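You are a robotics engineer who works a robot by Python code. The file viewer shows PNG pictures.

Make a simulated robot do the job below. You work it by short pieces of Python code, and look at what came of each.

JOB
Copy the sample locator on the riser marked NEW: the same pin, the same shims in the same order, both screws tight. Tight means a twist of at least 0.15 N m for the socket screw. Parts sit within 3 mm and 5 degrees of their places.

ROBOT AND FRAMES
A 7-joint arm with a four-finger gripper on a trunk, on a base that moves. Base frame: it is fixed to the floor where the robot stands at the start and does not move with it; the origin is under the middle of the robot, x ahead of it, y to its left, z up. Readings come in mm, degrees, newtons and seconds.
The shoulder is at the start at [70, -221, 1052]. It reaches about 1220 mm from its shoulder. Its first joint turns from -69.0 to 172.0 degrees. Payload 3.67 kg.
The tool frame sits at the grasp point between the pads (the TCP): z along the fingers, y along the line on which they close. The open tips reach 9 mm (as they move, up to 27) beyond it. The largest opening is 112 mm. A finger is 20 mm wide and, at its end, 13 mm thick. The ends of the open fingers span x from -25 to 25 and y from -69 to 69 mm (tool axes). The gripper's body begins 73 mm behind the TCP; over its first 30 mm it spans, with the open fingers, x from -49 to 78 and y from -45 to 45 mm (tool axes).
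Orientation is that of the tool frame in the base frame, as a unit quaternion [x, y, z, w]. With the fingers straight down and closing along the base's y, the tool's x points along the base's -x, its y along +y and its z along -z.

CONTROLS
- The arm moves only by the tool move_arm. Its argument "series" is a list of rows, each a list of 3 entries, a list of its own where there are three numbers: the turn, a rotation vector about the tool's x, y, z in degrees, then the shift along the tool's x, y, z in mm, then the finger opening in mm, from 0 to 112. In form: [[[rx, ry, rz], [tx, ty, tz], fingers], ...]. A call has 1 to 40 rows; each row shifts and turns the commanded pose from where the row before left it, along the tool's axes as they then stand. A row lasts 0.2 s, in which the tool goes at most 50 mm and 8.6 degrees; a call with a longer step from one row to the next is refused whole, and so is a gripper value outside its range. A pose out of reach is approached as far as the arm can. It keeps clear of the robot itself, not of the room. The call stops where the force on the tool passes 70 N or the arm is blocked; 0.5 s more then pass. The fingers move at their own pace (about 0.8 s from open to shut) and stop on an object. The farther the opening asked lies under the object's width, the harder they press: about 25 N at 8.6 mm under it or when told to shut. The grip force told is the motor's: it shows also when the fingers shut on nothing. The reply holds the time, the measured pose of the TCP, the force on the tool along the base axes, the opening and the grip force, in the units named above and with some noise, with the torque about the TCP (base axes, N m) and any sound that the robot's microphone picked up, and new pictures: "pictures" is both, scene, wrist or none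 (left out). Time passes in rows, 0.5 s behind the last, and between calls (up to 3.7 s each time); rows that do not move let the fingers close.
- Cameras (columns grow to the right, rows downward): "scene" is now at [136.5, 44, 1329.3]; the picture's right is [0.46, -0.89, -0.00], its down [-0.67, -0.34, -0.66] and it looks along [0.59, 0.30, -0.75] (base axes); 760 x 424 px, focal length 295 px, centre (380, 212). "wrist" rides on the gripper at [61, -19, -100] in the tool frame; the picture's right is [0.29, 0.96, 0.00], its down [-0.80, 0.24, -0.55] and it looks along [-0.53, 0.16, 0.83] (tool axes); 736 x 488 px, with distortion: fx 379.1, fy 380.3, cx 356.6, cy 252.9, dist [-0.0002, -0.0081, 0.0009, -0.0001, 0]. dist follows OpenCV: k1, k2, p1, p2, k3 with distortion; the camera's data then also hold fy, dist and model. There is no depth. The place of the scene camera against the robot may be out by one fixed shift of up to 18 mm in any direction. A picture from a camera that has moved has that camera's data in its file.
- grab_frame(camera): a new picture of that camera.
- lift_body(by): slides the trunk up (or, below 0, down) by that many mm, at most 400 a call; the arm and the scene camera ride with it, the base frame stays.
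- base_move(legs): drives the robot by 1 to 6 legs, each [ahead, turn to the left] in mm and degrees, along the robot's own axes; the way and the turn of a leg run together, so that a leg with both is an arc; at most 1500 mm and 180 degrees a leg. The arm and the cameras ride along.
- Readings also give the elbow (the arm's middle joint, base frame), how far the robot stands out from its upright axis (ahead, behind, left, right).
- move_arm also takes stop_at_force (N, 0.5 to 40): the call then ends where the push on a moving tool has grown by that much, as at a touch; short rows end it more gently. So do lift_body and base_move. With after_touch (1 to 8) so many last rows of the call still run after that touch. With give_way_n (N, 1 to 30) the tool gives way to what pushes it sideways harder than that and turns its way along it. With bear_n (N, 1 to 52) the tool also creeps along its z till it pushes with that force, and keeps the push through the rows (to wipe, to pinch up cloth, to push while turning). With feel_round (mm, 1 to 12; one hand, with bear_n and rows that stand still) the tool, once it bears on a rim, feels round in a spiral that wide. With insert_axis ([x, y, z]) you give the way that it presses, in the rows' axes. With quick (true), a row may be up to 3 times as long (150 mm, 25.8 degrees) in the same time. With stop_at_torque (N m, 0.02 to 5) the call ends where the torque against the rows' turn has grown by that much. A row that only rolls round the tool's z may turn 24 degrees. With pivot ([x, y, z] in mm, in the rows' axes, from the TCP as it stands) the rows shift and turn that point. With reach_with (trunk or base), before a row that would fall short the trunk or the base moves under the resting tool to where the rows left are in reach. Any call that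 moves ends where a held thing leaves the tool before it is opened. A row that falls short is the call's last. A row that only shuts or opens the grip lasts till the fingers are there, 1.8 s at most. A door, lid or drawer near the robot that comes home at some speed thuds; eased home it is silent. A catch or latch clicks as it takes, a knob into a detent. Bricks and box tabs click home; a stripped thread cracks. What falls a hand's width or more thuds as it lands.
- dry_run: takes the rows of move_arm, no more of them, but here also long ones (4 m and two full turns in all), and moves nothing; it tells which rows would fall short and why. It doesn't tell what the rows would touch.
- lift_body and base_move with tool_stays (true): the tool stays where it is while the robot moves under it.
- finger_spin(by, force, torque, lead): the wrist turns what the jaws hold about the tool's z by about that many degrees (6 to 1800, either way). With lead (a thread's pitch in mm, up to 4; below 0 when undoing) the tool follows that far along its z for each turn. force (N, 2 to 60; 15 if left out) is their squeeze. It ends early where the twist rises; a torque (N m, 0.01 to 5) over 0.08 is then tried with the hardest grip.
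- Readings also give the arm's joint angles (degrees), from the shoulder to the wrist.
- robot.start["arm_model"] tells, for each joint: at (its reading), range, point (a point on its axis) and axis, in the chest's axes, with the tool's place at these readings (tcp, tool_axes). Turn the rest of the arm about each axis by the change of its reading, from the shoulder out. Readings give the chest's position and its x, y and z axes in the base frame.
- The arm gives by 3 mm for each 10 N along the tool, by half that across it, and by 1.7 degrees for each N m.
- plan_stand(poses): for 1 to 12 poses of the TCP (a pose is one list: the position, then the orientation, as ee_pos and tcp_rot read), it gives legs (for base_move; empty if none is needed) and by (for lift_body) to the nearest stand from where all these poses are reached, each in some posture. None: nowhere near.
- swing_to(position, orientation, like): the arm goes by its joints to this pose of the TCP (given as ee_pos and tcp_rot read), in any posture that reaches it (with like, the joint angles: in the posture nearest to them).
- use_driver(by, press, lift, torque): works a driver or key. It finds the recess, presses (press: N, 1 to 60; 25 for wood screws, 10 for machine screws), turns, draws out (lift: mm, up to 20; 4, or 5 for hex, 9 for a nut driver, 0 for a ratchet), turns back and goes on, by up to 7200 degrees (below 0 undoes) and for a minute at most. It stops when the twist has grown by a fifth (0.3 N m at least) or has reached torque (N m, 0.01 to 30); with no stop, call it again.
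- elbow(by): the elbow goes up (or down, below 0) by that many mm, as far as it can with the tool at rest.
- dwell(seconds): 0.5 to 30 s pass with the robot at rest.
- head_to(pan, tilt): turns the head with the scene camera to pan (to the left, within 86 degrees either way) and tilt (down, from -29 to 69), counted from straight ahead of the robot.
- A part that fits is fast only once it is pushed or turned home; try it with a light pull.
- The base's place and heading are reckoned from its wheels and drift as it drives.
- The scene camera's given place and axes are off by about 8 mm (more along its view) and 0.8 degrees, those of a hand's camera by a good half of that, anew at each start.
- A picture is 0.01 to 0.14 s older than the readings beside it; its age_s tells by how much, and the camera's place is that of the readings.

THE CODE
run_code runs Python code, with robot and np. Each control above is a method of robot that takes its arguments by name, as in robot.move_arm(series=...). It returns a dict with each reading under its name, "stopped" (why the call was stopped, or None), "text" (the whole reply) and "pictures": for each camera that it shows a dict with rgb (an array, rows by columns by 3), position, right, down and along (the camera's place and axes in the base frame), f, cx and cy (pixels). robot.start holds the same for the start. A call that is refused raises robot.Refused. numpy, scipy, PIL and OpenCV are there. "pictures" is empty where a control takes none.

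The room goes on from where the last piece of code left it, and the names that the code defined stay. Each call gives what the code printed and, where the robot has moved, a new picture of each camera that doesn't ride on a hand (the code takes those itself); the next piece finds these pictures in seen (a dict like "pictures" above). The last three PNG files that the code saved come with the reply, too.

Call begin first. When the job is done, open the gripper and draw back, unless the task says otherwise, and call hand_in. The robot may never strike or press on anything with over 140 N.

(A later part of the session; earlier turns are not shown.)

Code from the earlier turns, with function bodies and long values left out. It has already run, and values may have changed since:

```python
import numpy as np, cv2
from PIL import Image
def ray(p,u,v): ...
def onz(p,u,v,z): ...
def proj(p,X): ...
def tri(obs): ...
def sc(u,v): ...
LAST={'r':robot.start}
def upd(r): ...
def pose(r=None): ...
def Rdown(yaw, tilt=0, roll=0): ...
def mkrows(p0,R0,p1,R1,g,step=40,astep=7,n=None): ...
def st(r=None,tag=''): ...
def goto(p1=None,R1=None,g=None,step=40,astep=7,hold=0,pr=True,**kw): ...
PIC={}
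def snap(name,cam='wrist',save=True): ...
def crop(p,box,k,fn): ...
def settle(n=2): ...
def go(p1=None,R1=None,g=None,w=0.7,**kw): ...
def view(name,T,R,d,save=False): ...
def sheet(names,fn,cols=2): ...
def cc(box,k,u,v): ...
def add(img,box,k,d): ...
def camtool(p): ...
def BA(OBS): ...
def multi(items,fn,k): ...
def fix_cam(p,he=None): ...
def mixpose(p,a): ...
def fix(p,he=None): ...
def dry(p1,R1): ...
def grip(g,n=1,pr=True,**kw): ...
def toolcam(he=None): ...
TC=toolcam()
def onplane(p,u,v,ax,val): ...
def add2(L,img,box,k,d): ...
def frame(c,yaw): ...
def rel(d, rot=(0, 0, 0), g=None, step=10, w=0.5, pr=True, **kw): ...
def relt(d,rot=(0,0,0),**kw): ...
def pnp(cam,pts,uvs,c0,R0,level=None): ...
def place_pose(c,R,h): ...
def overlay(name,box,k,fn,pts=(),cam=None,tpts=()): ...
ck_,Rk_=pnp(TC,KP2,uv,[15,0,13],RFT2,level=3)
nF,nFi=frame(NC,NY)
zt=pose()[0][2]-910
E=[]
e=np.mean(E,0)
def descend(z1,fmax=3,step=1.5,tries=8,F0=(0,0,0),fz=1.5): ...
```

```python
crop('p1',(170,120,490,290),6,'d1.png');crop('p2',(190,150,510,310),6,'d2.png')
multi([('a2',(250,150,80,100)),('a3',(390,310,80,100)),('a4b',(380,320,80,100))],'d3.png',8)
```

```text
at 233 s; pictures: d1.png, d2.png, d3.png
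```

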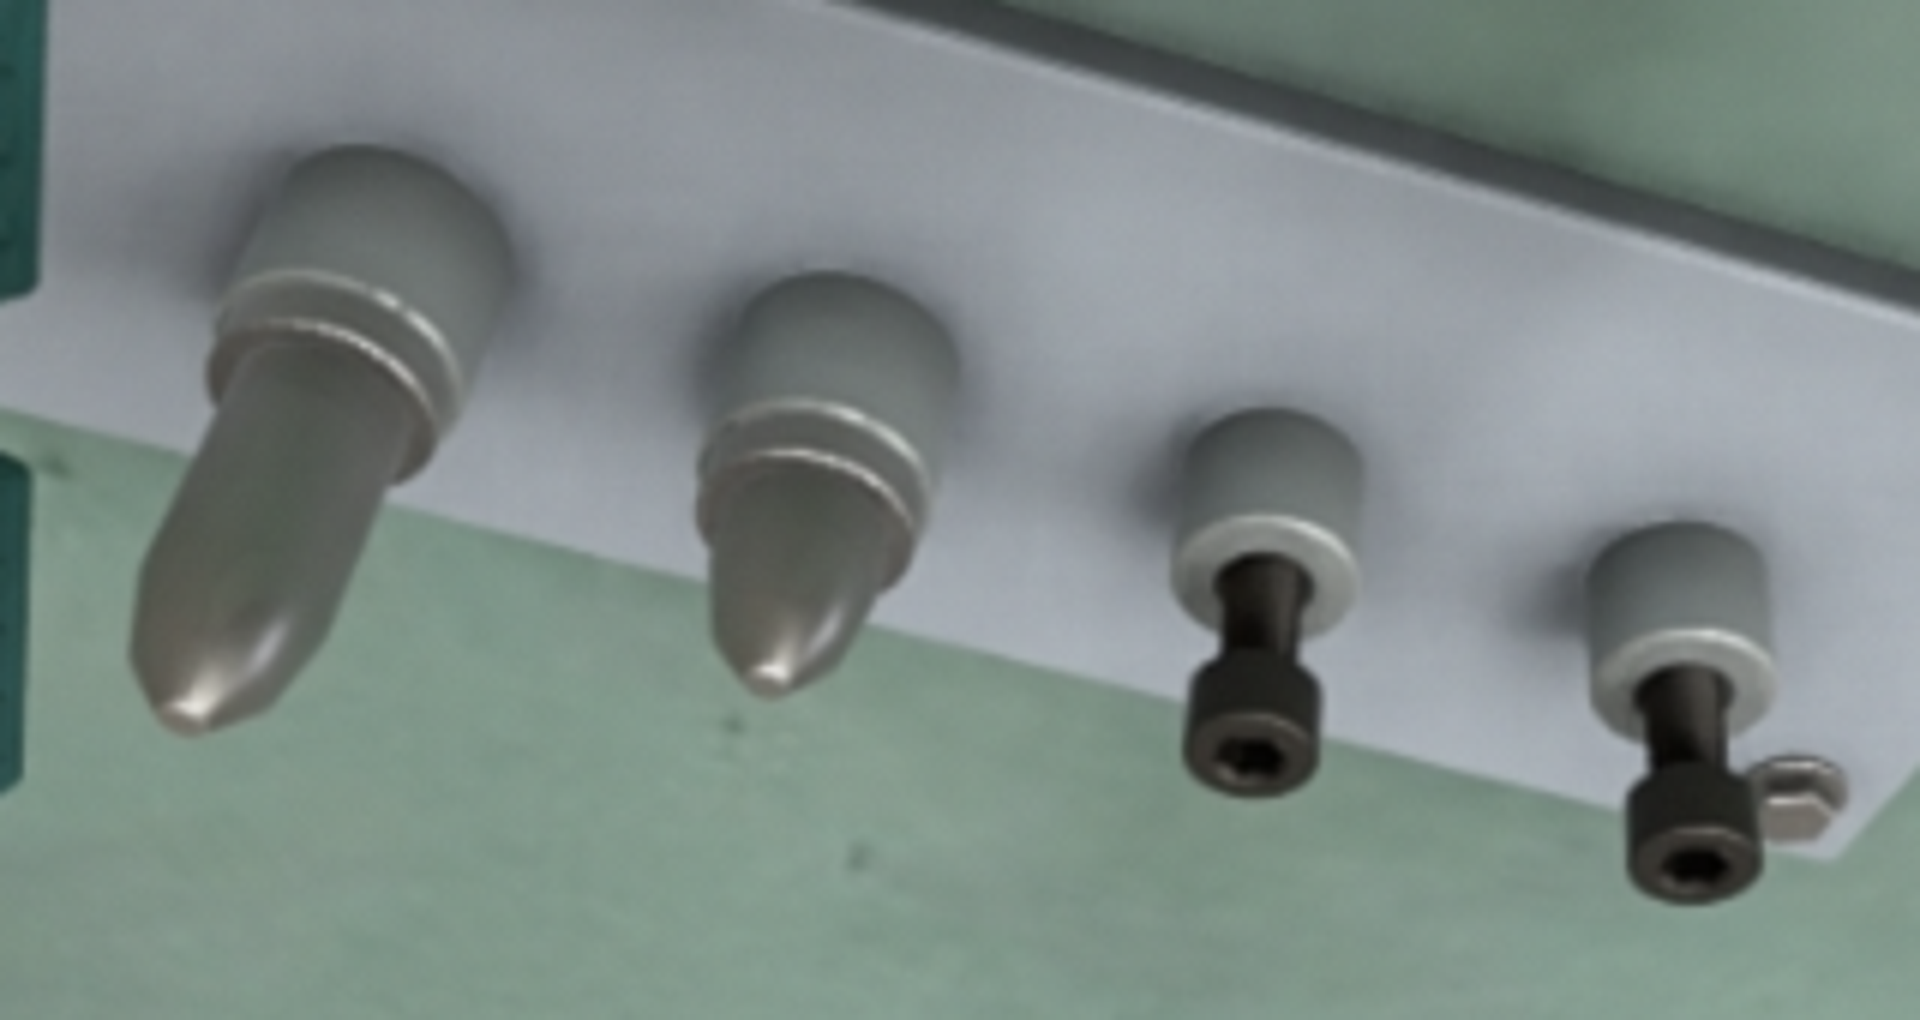

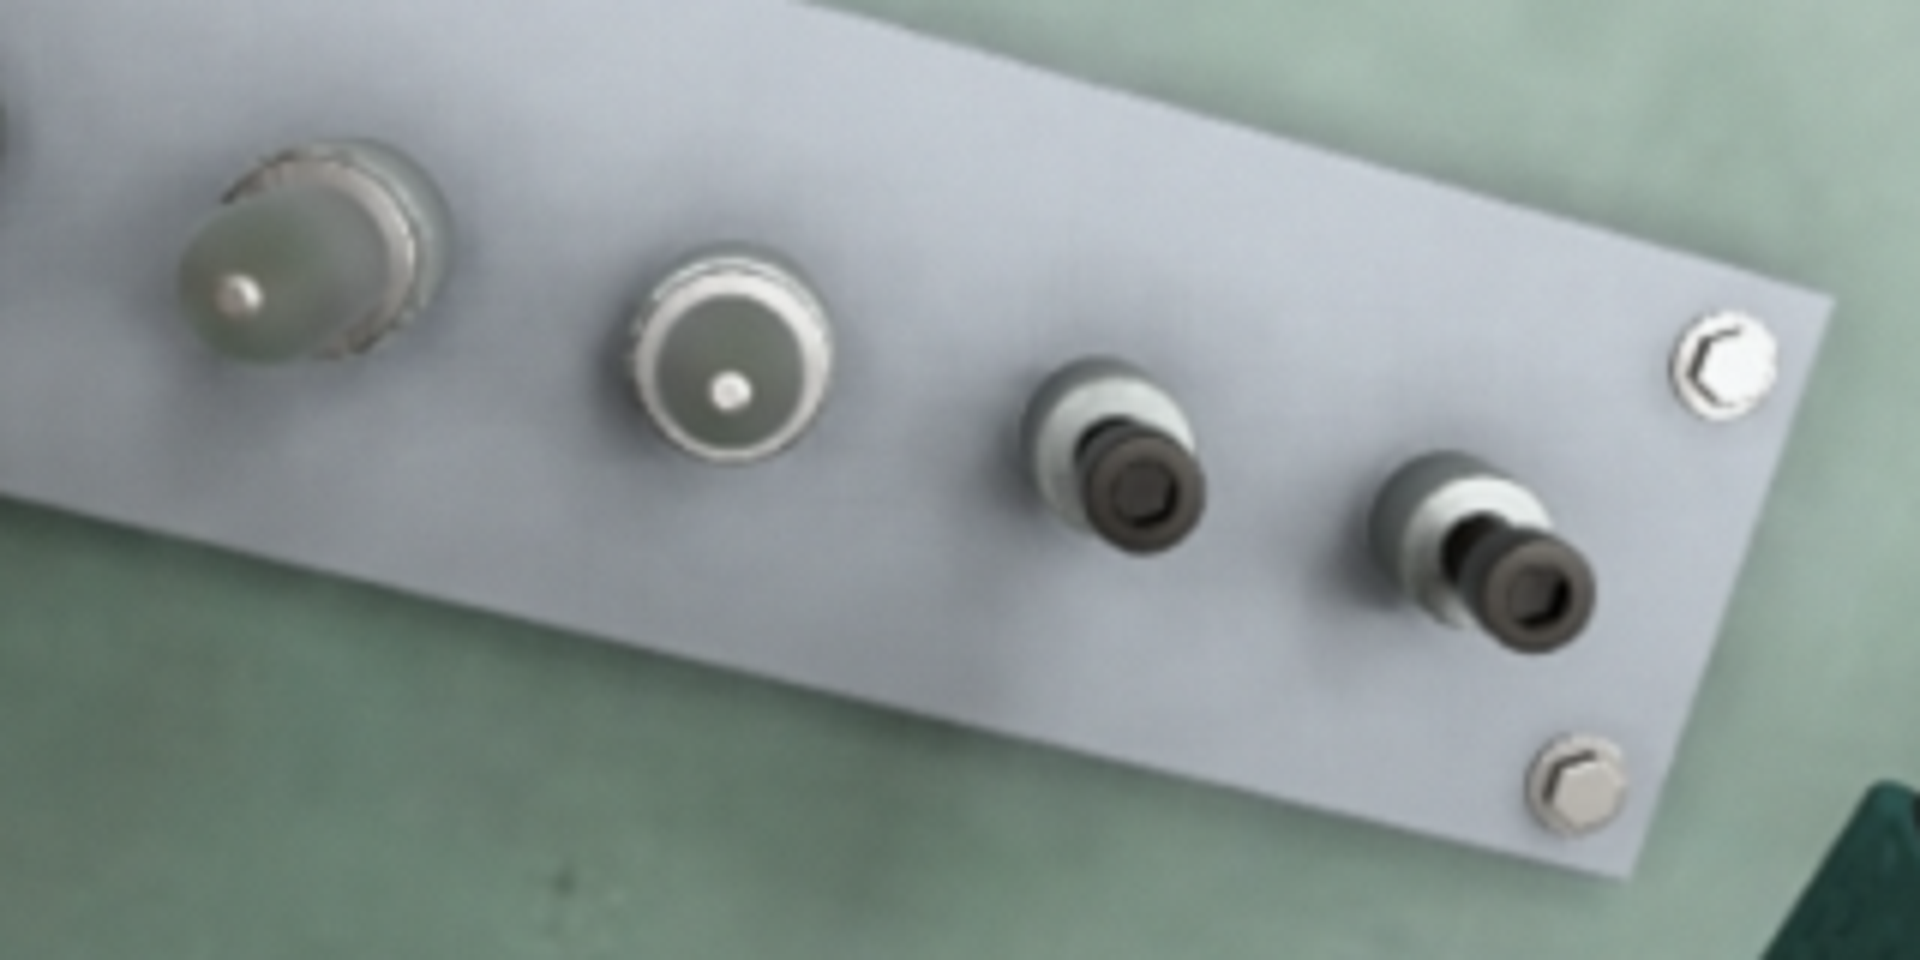

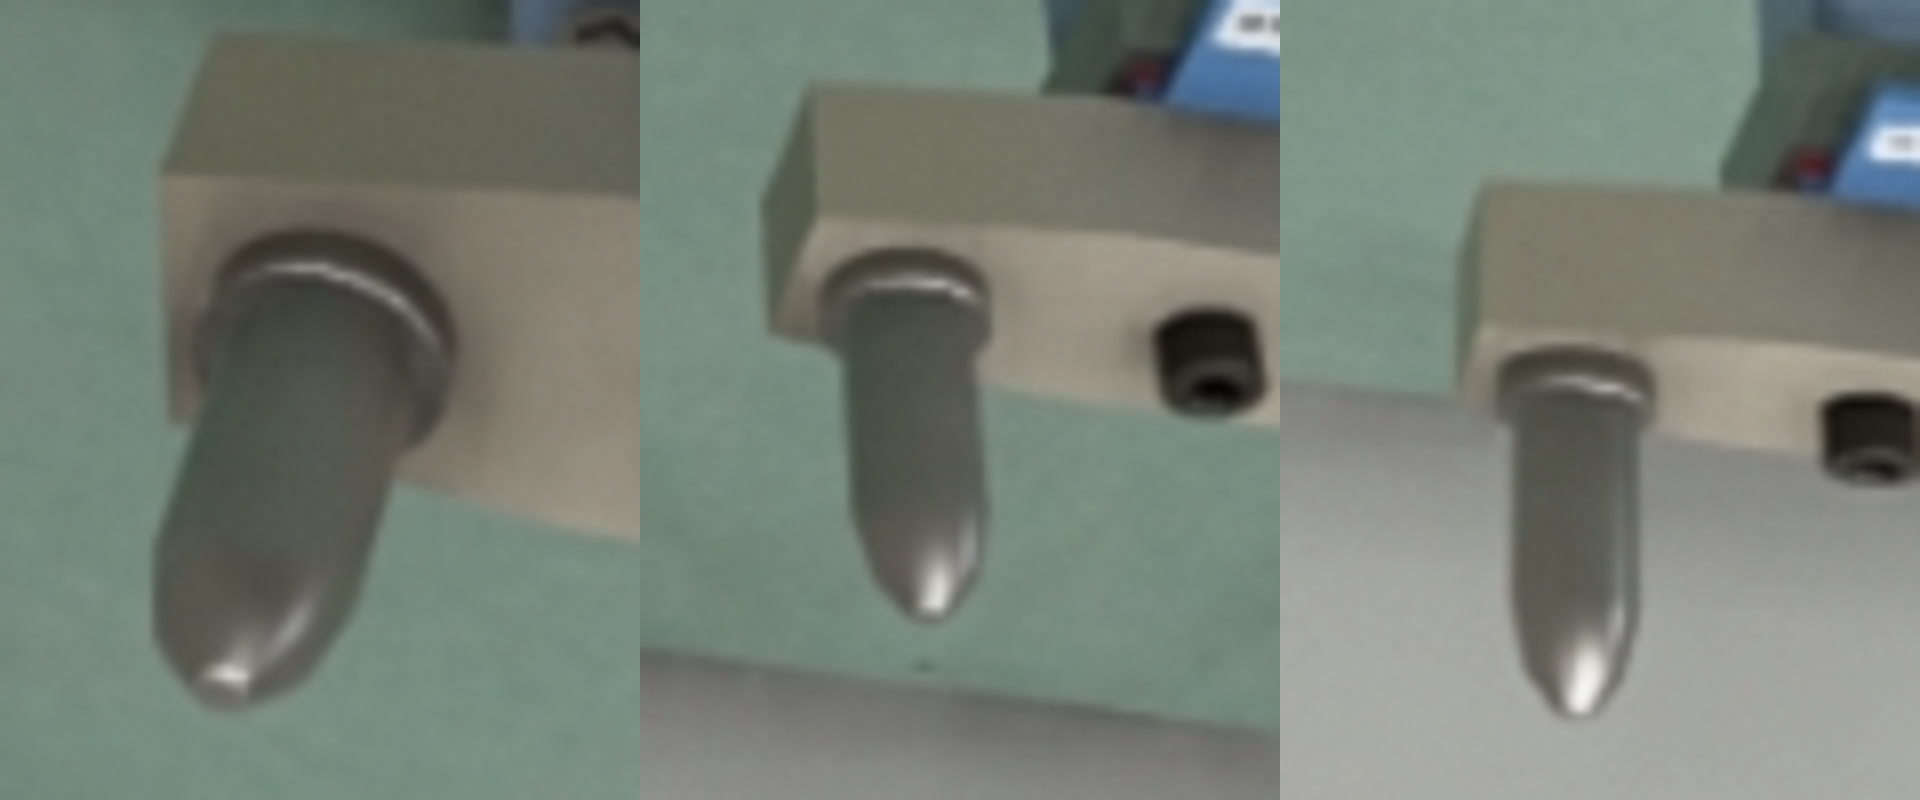

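```python
RK={}
for n,a,b in [('scr1',(1694,866),(1535,594)),('scr2',(1251,756),(1144,492)),('shortTip',(770,686),(729,391)),('longTip',(186,722),(236,297)),('shortCollar',(806,525),(731,366)),('longCollar',(322,404),(313,255)),('bush1',(1683,688),(1478,550)),('bush2',(1266,576),(1117,455)),('plateBL',(1835,858),(1628,880))]:
    X,e=tri([(fix('p1'),*cc((170,120),6,*a)),(fix('p2'),*cc((190,150),6,*b))]);RK[n]=X;print(n,X,e)
for n,a,b in [('sampTip',(226,692),(1578,712)),('sampCollar',(322,365),(1576,400)),('sampBlkFR',(161,175),(1481,326)),('sampBlkFRlow',(216,35),(1486,182))]:
    X,e=tri([(fix('a2'),*cc((250,150),8,*a)),(fix('a4b'),*cc((380-160,320),8,*b))]);print(n,X,e)
for n,a,b in [('h1',(384,64),(1037,757)),('h2',(350,180),(530,636)),('pin',(330,245),(132,541))]:
    X,e=tri([(fix('k11'),*a),(fix('k12'),*cc((220,130),5,*b))]);print('NEW',n,X,nFi(X),e)
for n,a,b in [('keybush',(230,104),(205,174)),('keybushbase',(240,90),(221,143)),('handleB',(205,205),(190,280))]:
    print(n,*tri([(fix('a3'),*a),(fix('a4b'),*b)]))
# sizes
c=fix('p1'); 
for n,w,X in [('head',135/6,RK['scr1']),('shank',78/6,RK['scr1']-[0,0,15]),('pin',185/6,RK['longTip']-[0,0,25])]:
    print(n,w*np.dot(X-c['position'],c['along'])/379)
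```

```text
scr1 [672.84  24.93 866.02] [array([-0.6, -0.2]), array([0.6, 0.1])]
scr2 [683.01 -18.49 865.92] [array([-0.5, -0.2]), array([0.5, 0.1])]
shortTip [692.97 -61.86 871.44] [array([-0.6, -0.2]), array([0.5, 0.2])]
longTip [ 703.27 -105.29  889.1 ] [array([-0.4, -0.1]), array([0.4, 0.1])]
shortCollar [693.48 -61.96 851.39] [array([-0.3, -0.1]), array([0.3, 0.1])]
longCollar [ 703.44 -105.7   851.83] [array([-0.3, -0.1]), array([0.3, 0.1])]
bush1 [672.92  25.36 843.54] [array([-0.3, -0.1]), array([0.3, 0. ])]
bush2 [683.15 -18.11 842.95] [array([-0.1, -0. ]), array([0.1, 0. ])]
plateBL [702.05  73.23 827.26] [array([-0.5, -0.2]), array([0.5, 0. ])]
sampTip [845.4   72.39 978.52] [array([ 0.1, -0.1]), array([-0.1,  0. ])]
sampCollar [846.75  72.31 940.09] [array([ 0.5, -0.2]), array([-0.3,  0.1])]
sampBlkFR [836.68  55.82 936.88] [array([-0.1,  0. ]), array([ 0.1, -0. ])]
sampBlkFRlow [836.48  55.93 917.8 ] [array([-0.,  0.]), array([ 0., -0.])]
NEW h1 [616.43 267.29 934.77] [-0.93 25.56 24.77] [array([0.1, 1.2]), array([ 0.9, -0. ])]
NEW h2 [628.75 216.65 934.51] [ -0.35 -26.55  24.51] [array([-0.,  1.]), array([ 1. , -0.2])]
NEW pin [637.22 179.48 934.66] [ -0.5  -64.68  24.66] [array([-0.1,  0.5]), array([ 0.6, -0.2])]
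keybush [ 710.25 -154.01  878.2 ] [array([1.4, 0.9]), array([-1.5, -0.6])]
keybushbase [ 721.68 -158.43  828.18] [array([1.9, 1.2]), array([-2. , -0.9])]
handleB [ 750.22 -144.45  945.88] [array([1.6, 0.8]), array([-1.6, -0.5])]
head 12.973463236834533
shank 7.804685341793431
pin 16.244774336510886
at 233 s; pictures: none, as the robot has not moved
```

```python
RS=Rdown(13)
p=RK['scr1']-RS.apply([15,0,0])
go([p[0],p[1],990],RS,g=28)
go([p[0],p[1],905],RS)
snap('v1');crop('v1',(290,100,450,260),6,'d1.png')
```

```text
pos [687.5  28.7 988.7] ypr [13.21 -0.11 -0.01] F [-0.4, 0.3, -0.8] T [0.03, 0.01, 0.01] w 27.7 gf 0.0 stop None t 235.2
 pos [688.9  27.  906.3] ypr [12.74  0.13 -0.1 ] F [0.1, 0.5, 0.4] T [0.0, 0.02, 0.0] w 27.7 gf 0.1 stop None t 236.9
at 237 s; pictures: scene, v1.png, d1.png
```

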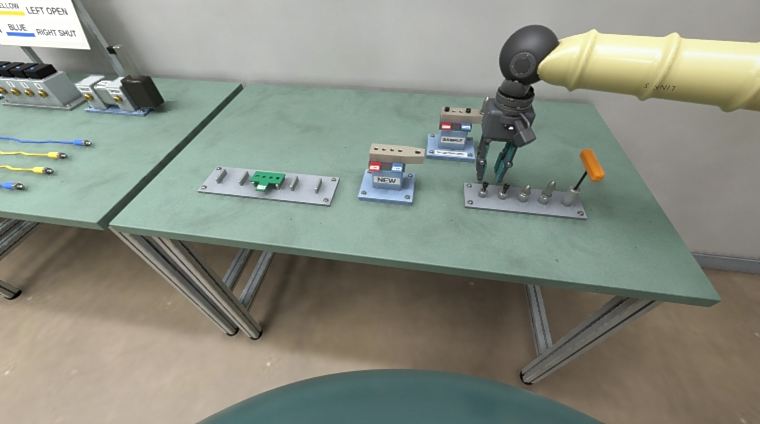

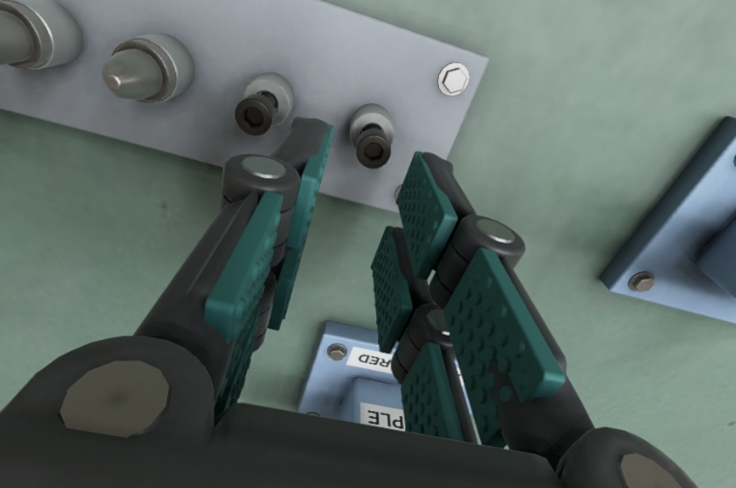

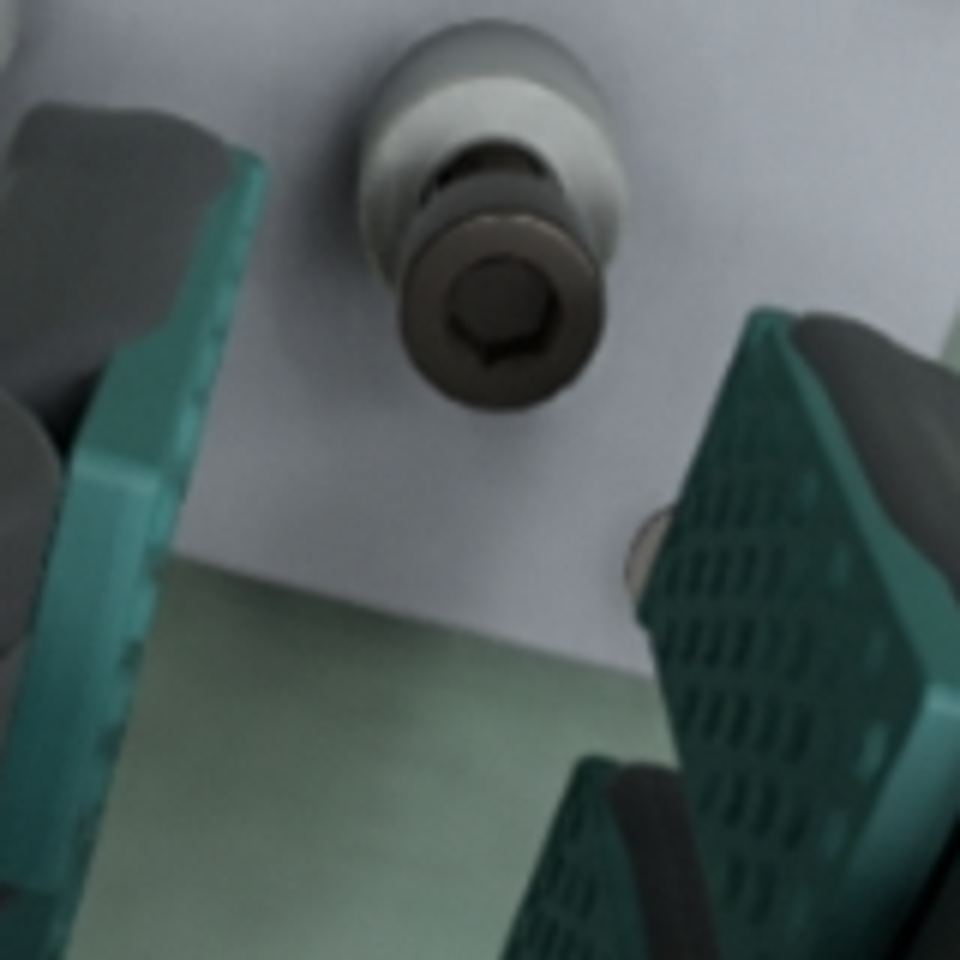

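```python
X=onplane(TC,*cc((290,100),6,503,309),2,pose()[0][2]-866);print(X,onplane(TC,*cc((290,100),6,492,200),2,pose()[0][2]-843.5))
relt([X[0]-15,X[1]+0.55,0])
r=rel([0,0,882-pose()[0][2]],step=4,stop_at_force=4)
snap('v2',save=False)
if not r['stopped']:
    grip(18,1);grip(3,3);upd(robot.dwell(seconds=0.5));st();print(LAST['r']['mean force'])
    snap('v3',save=False)
    multi([('v2',(290,100,160,160)),('v3',(290,100,160,160))],'d1.png',6)
```

```text
[15.99  2.08 40.3 ] [16.11  2.03 62.8 ]
 pos [688.2  30.  905.3] ypr [12.74  0.13 -0.1 ] F [0.0, -0.3, -0.1] T [-0.02, -0.01, -0.01] w 27.7 gf 0.0 stop None t 237.9
   meanF [-0.02, -0.46, -0.06]
 pos [685.7  28.9 881.4] ypr [12.74  0.13 -0.1 ] F [0.0, -0.2, 0.6] T [-0.05, -0.02, -0.02] w 27.7 gf 0.1 stop None t 239.9
   meanF [-0.36, 0.44, 0.12]
 pos [686.4  30.1 881.9] ypr [12.74  0.13 -0.1 ] F [-0.8, -0.2, 1.2] T [-0.02, 0.03, -0.03] w 17.8 gf 0.1 stop None t 240.5
 pos [687.5  29.6 882.6] ypr [12.74  0.13 -0.1 ] F [-0.4, -0.7, 0.9] T [-0.04, -0.02, 0.0] w 13.2 gf 21.9 stop None t 241.5
 pos [687.6  29.6 882.6] ypr [12.74  0.24 -0.09] F [0.7, -0.1, 0.8] T [-0.03, -0.02, 0.0] w 13.2 gf 21.9 stop None t 242.0
[0.26, -0.47, 0.43]
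at 242 s; pictures: scene, d1.png
```

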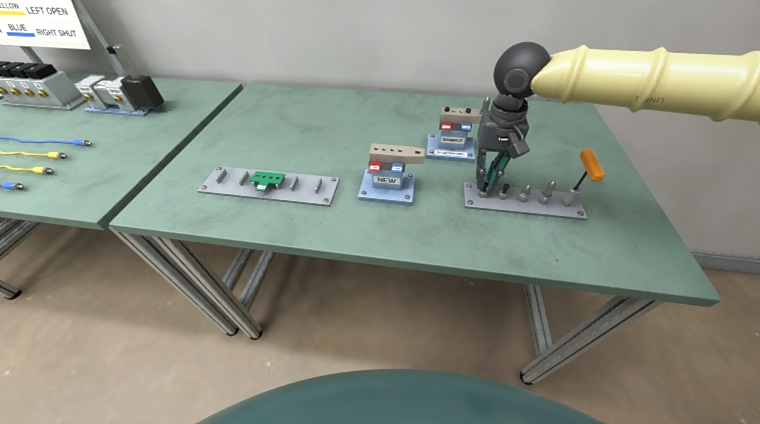

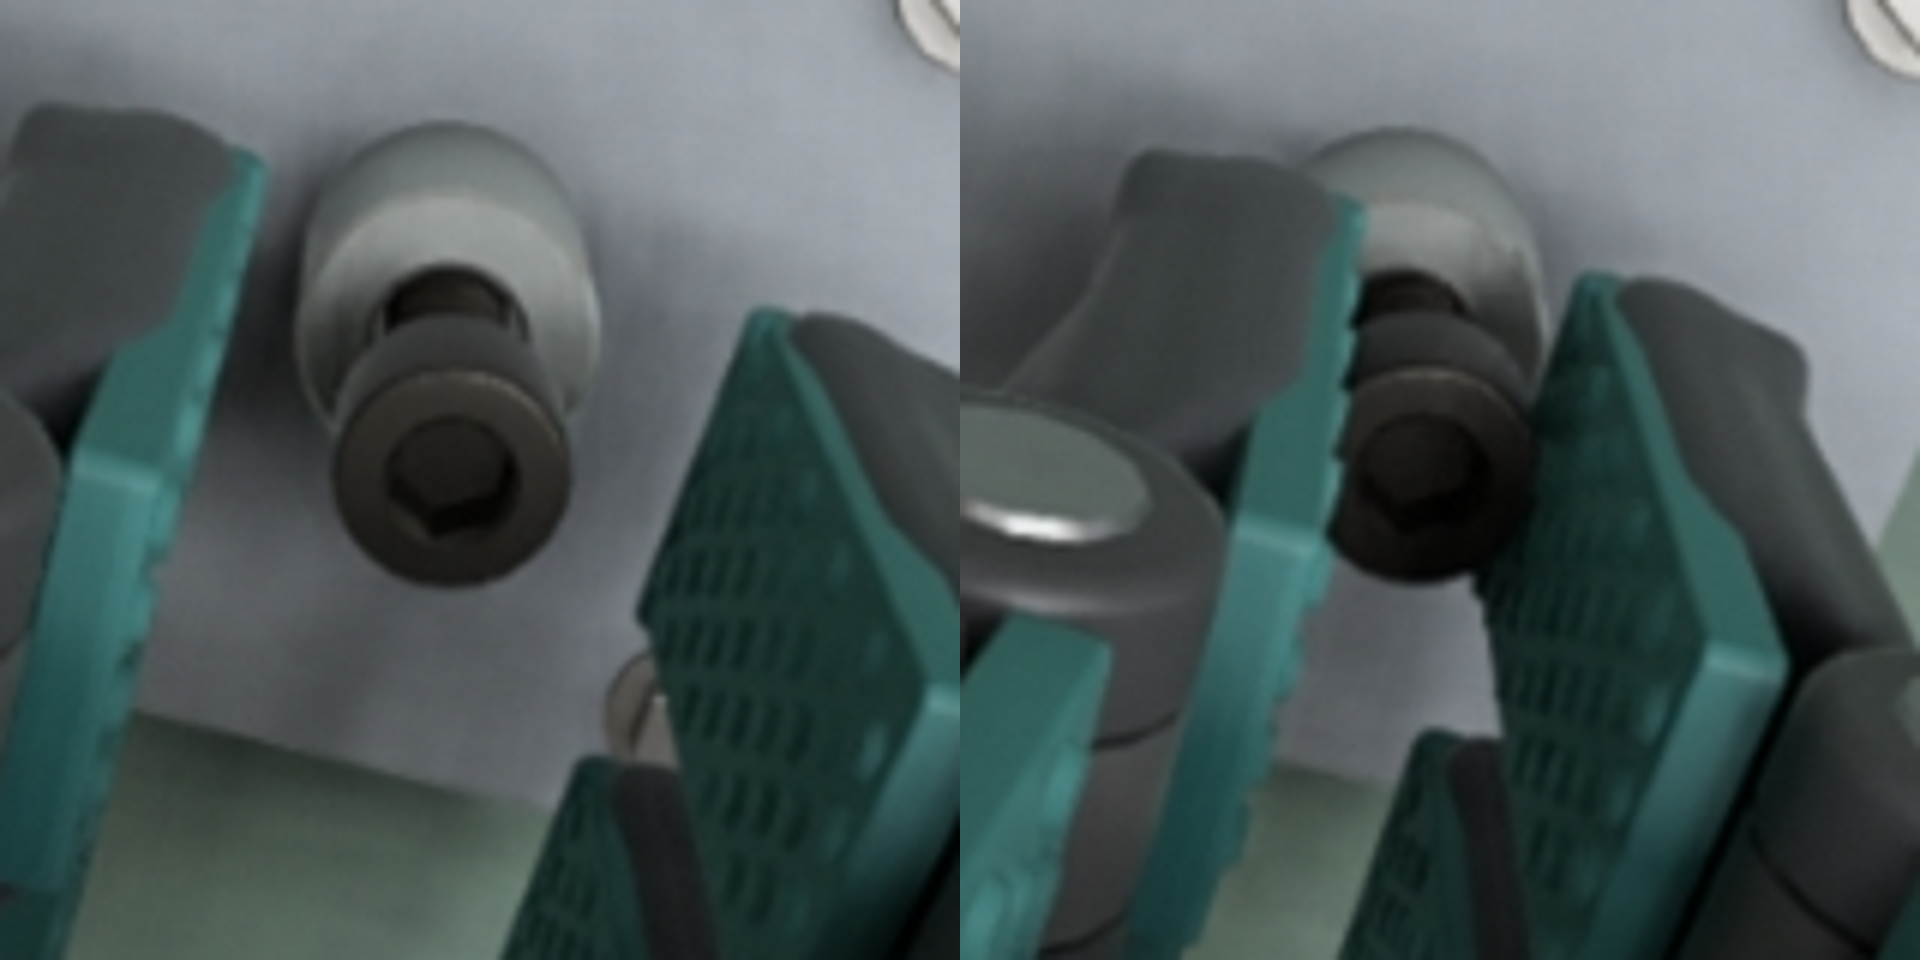

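```python
SH=onplane(TC,*cc((130,100),6,1418,477),2,16.3);print(SH)
r=rel([0,0,30],step=4,stop_at_force=6)
snap('v4',save=False)
rel([0,0,100],step=20)
H1=nF([0,26,25]);H2=nF([0,-26,25])
p=H1-RS.apply([SH[0],SH[1],0])
go([p[0],p[1],1012],RS,step=25)
snap('v5',save=False);snap('v5s','scene',save=False)
multi([('v4',(290,60,160,200)),('v5',(290,60,160,200))],'d1.png',6)
crop('v5s',(340,80,460,180),8,'d2.png')
Image.fromarray(PIC['v5']['rgb']).save('d3.png')
```

```text
[14.13 -0.7  16.3 ]
 pos [686.   29.4 911. ] ypr [12.74  0.23  0.03] F [0.0, -0.4, 0.3] T [0.02, 0.0, -0.01] w 13.2 gf 22.1 stop None t 244.6
   meanF [0.2, 0.16, -0.51]
 pos [ 685.6   29.5 1011.8] ypr [12.74  0.13 -0.1 ] F [0.9, -0.3, -0.7] T [-0.04, 0.0, -0.04] w 13.2 gf 22.1 stop None t 246.5
   meanF [-0.25, -0.25, -0.5]
 pos [ 631.2  273.3 1012.6] ypr [12.74  0.24 -0.09] F [0.0, -1.2, -0.2] T [0.04, -0.05, -0.01] w 13.2 gf 21.8 stop None t 249.7
at 250 s; pictures: scene, d1.png, d2.png, d3.png
```

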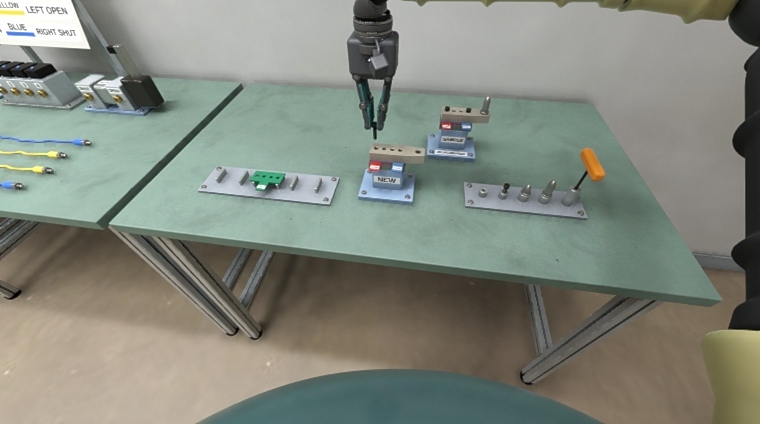

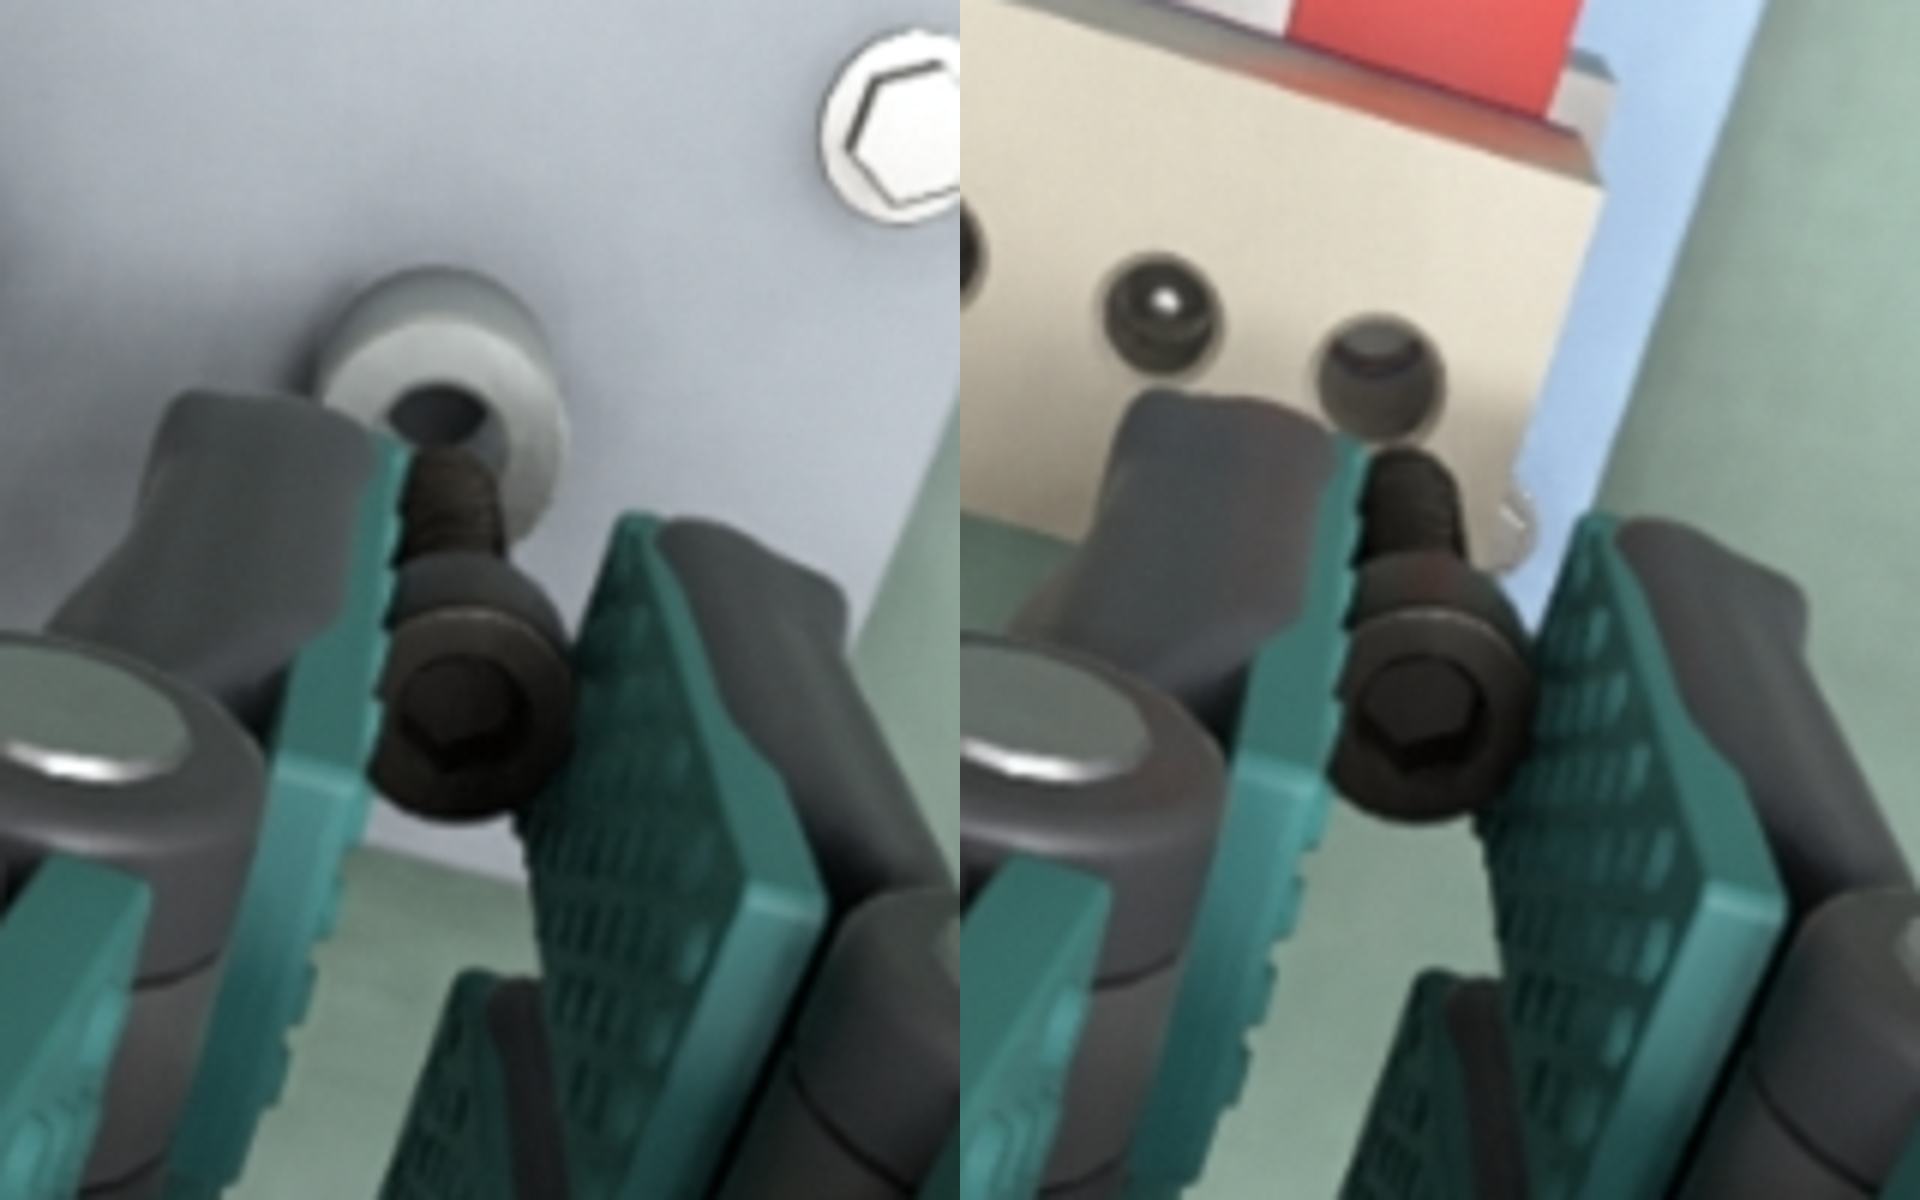

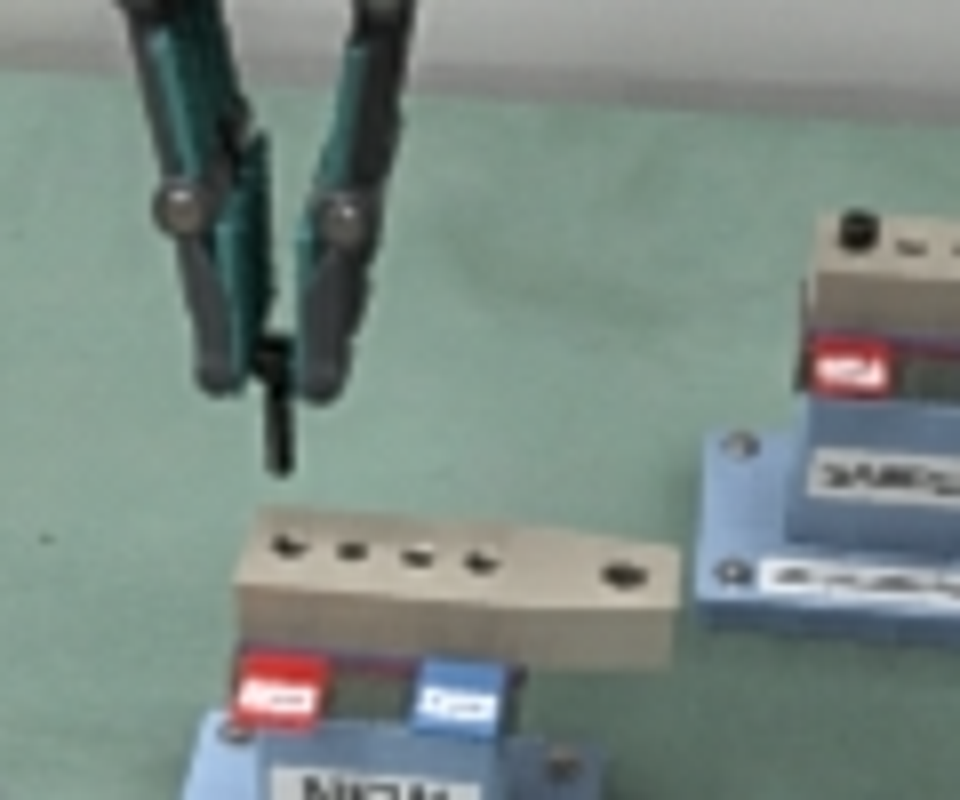

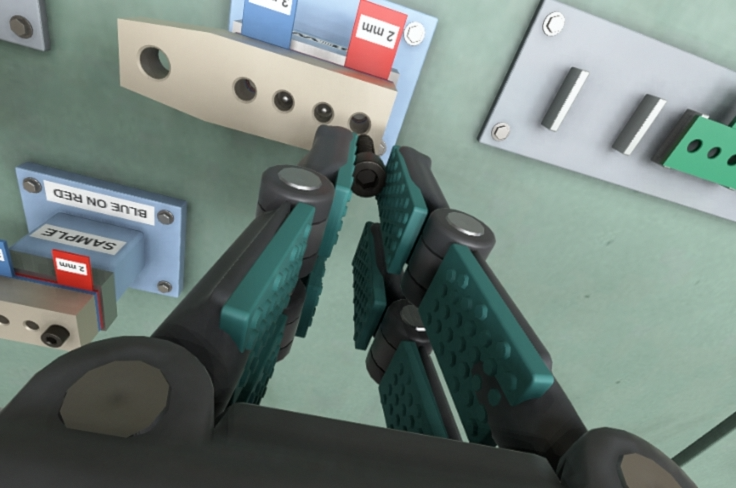

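```python
b=(130,60)
Xh=onplane(TC,*cc(b,6,1381,381),2,pose()[0][2]-935);print(Xh,onplane(TC,*cc(b,6,1161,318),2,pose()[0][2]-935))
for z in (52,54,56,59): print(z,onplane(TC,*cc(b,6,1410,449),2,z))
print('bush in v4',onplane(TC,*cc((290,60),6,441,437),2,911-843.5))
relt([Xh[0]-SH[0],Xh[1]-SH[1],0])
r=rel([0,0,995-pose()[0][2]],step=4,stop_at_force=3)
snap('v6',save=False);crop('v6',(290,60,450,220),7,'d1.png')
```

```text
[14.81 -2.73 77.6 ] [ 14.53 -19.78  77.6 ]
52 [17.68 -1.71 52.  ]
54 [17.12 -1.51 54.  ]
56 [16.57 -1.3  56.  ]
59 [15.73 -1.   59.  ]
bush in v4 [14.   -1.02 67.5 ]
 pos [ 632.   270.5 1012.3] ypr [12.74  0.13 -0.1 ] F [-0.1, 0.3, -0.3] T [-0.01, -0.02, -0.04] w 13.2 gf 21.7 stop None t 250.6
   meanF [-0.1, -0.21, -0.1]
 pos [633.2 271.3 993.8] ypr [12.74  0.13 -0.1 ] F [0.1, 0.3, -0.1] T [-0.03, -0.02, -0.02] w 13.2 gf 21.7 stop None t 252.5
   meanF [0.3, -0.04, 0.01]
at 253 s; pictures: scene, d1.png
```

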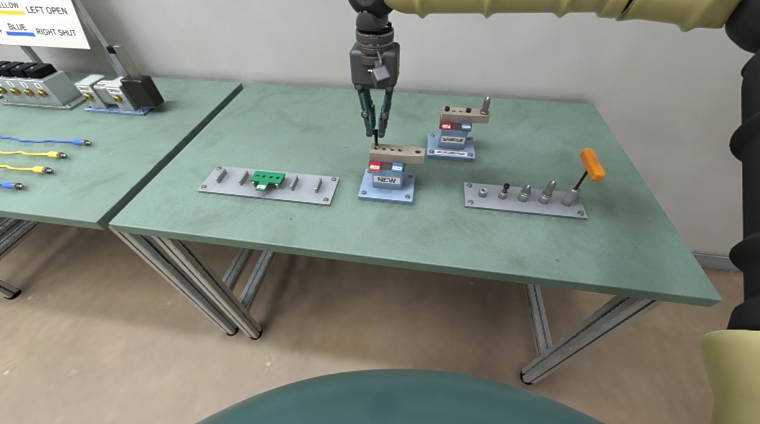

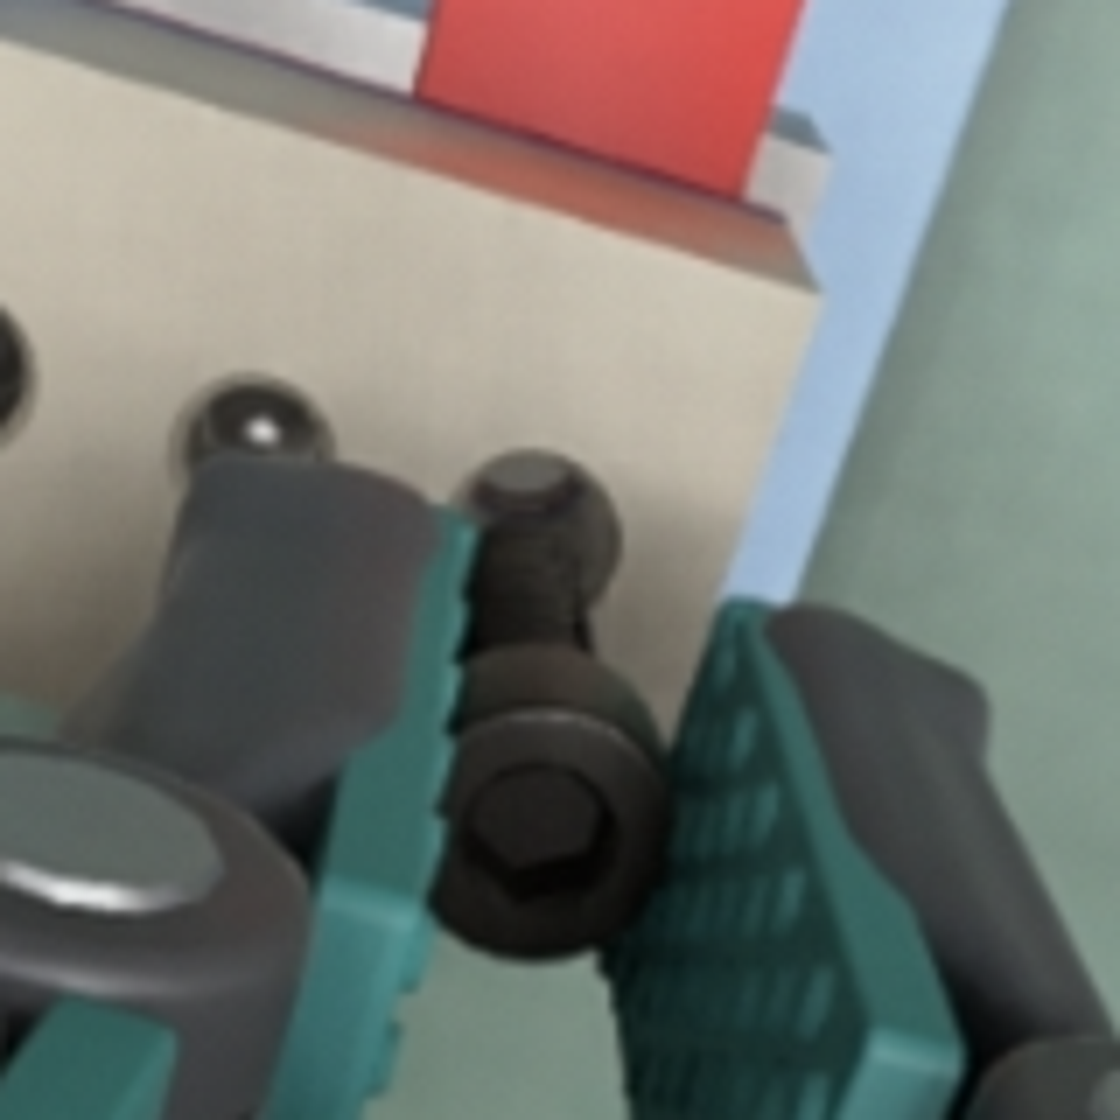

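```python
Xh=onplane(TC,*cc((290,60),7,537,533),2,pose()[0][2]-935);print(Xh)
relt([Xh[0]-13.9,Xh[1]+0.8,0])
descend(960,fmax=3,step=1.5,F0=np.array([0,0,-0.2]),fz=0.6,tries=3)
snap('v7',save=False);crop('v7',(290,60,450,220),7,'d1.png')
```

```text
[15.48 -0.19 58.8 ]
 pos [629.8 270.5 994.2] ypr [12.74  0.13 -0.1 ] F [-0.3, -0.3, 0.1] T [0.0, 0.01, -0.01] w 13.2 gf 21.8 stop None t 253.5
   meanF [-0.08, -0.05, 0.31]
STOP pos [630.2 270.2 965.1] ypr [12.74  0.    0.  ] F [1.3, 1.6, -1.6] T [0.05, -0.05, -0.03] w 13.2 gf 21.5 stop stopped in row 22: the force on the tool changed by as much as was asked; the commanded pose now lies on the row's line, as far along as the tool got t 258.3
 pos [630.2 270.2 965.1] ypr [12.74  0.    0.  ] F [2.0, 2.6, -1.7] T [0.09, -0.03, -0.05] w 13.2 gf 22.1 stop None t 258.8
   meanF [1.55, 2.43, -1.46]
 pos [630.2 270.3 965.1] ypr [12.74  0.13 -0.1 ] F [-0.9, -2.0, -2.7] T [-0.04, -0.02, 0.04] w 13.2 gf 21.9 stop None t 259.8
   meanF [-0.4, -2.06, -1.7]
STOP pos [630.3 270.3 965.1] ypr [12.74  0.23  0.03] F [-1.4, -0.2, 0.0] T [0.0, 0.01, 0.01] w 13.2 gf 21.4 stop stopped in row 3: the force on the tool changed by as much as was asked; the commanded pose now lies on the row's line, as far along as the tool got t 260.9
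 pos [630.3 270.3 965.1] ypr [12.74  0.23  0.03] F [-0.9, 1.0, 1.5] T [0.01, 0.01, 0.0] w 13.2 gf 22.0 stop None t 261.4
   meanF [-1.05, 0.92, 0.5]
 pos [630.3 270.3 965.1] ypr [12.74  0.24 -0.09] F [0.1, -2.1, 0.8] T [-0.04, 0.03, 0.04] w 13.2 gf 21.9 stop None t 262.2
   meanF [-0.16, -1.7, 0.25]
STOP pos [630.2 270.4 965.1] ypr [12.86  0.24 -0.09] F [0.2, -3.1, 1.2] T [-0.02, -0.02, 0.03] w 13.2 gf 21.5 stop stopped in row 2: the force on the tool changed by as much as was asked; the commanded pose now lies on the row's line, as far along as the tool got t 263.2
 pos [630.3 270.4 965.1] ypr [12.86  0.24 -0.09] F [0.1, -2.9, -0.1] T [-0.05, 0.03, 0.02] w 13.2 gf 21.9 stop None t 263.7
   meanF [0.48, -2.52, 0.61]
 pos [630.3 270.4 965.1] ypr [12.86  0.24 -0.09] F [0.6, -2.4, 0.3] T [-0.08, 0.03, 0.03] w 13.2 gf 22.2 stop None t 264.4
   meanF [0.06, -2.83, 0.51]
at 264 s; pictures: scene, d1.png
```

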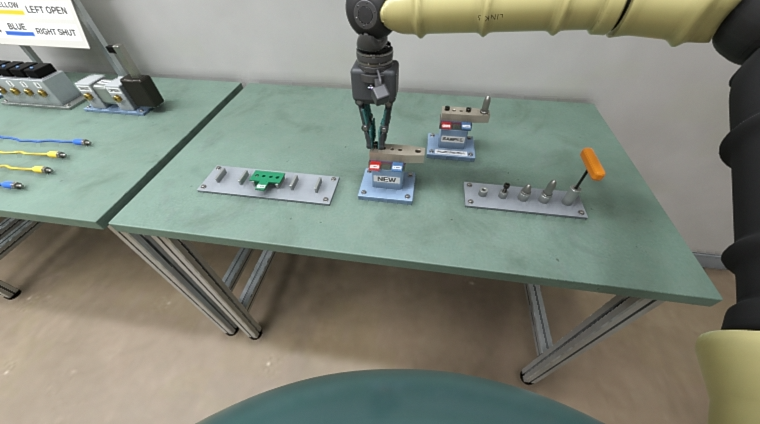

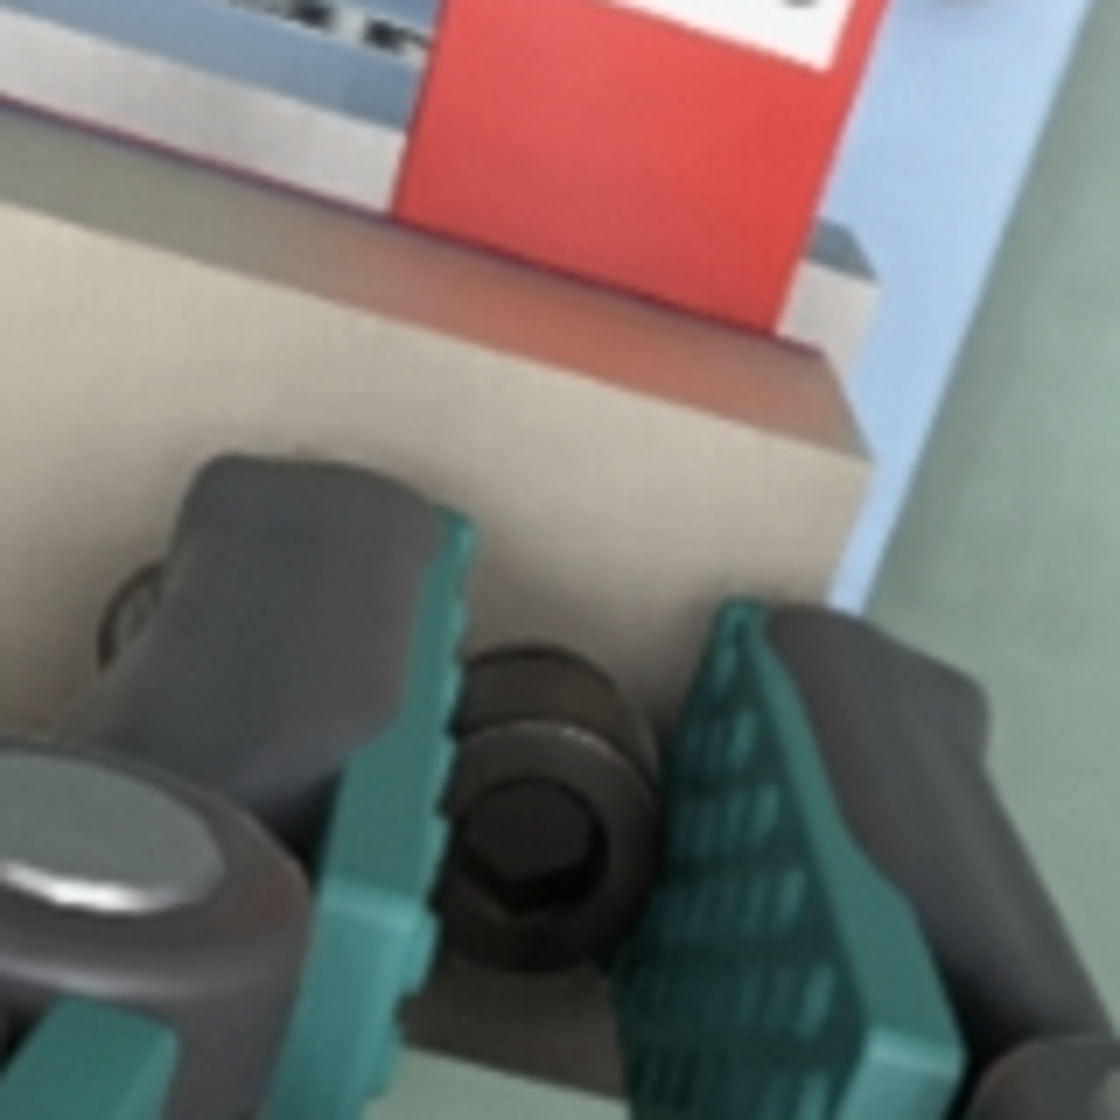

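```python
print(pose()[0]+pose()[1].apply([13.5,-0.9,16.3]))
grip(18,1);grip(28,2)
rel([0,0,40],step=8)
snap('v8',save=False)
p=RK['scr2']-RS.apply([15,0,0])
go([p[0],p[1],1005],RS)
go([p[0],p[1],905],RS)
snap('v9',save=False)
multi([('v8',(290,70,160,160)),('v9',(290,70,160,160))],'d1.png',6)
```

```text
[617.28 266.48 948.86]
 pos [629.1 270.6 964.4] ypr [12.86  0.24 -0.09] F [0.1, 0.4, 0.0] T [0.0, 0.0, 0.03] w 17.9 gf 0.0 stop None t 265.2
 pos [630.9 271.9 964.5] ypr [12.86  0.24 -0.09] F [-0.9, 0.8, -0.2] T [-0.01, 0.01, -0.01] w 28.0 gf 0.0 stop None t 266.0
 pos [ 630.   271.  1002.9] ypr [12.86  0.24 -0.09] F [0.2, -0.2, -0.1] T [-0.01, 0.02, 0.0] w 28.0 gf 0.1 stop None t 268.0
   meanF [0.4, -0.08, 0.42]
 pos [ 698.8  -17.1 1004.9] ypr [13.33 -0.03  0.23] F [-0.2, -1.3, 0.4] T [0.0, 0.0, 0.01] w 28.0 gf 0.2 stop None t 270.7
 pos [697.8 -14.3 905.9] ypr [12.86 -0.24  0.09] F [0.1, 0.0, 0.6] T [0.02, 0.01, -0.01] w 28.0 gf 0.1 stop None t 272.4
at 272 s; pictures: scene, d1.png
```

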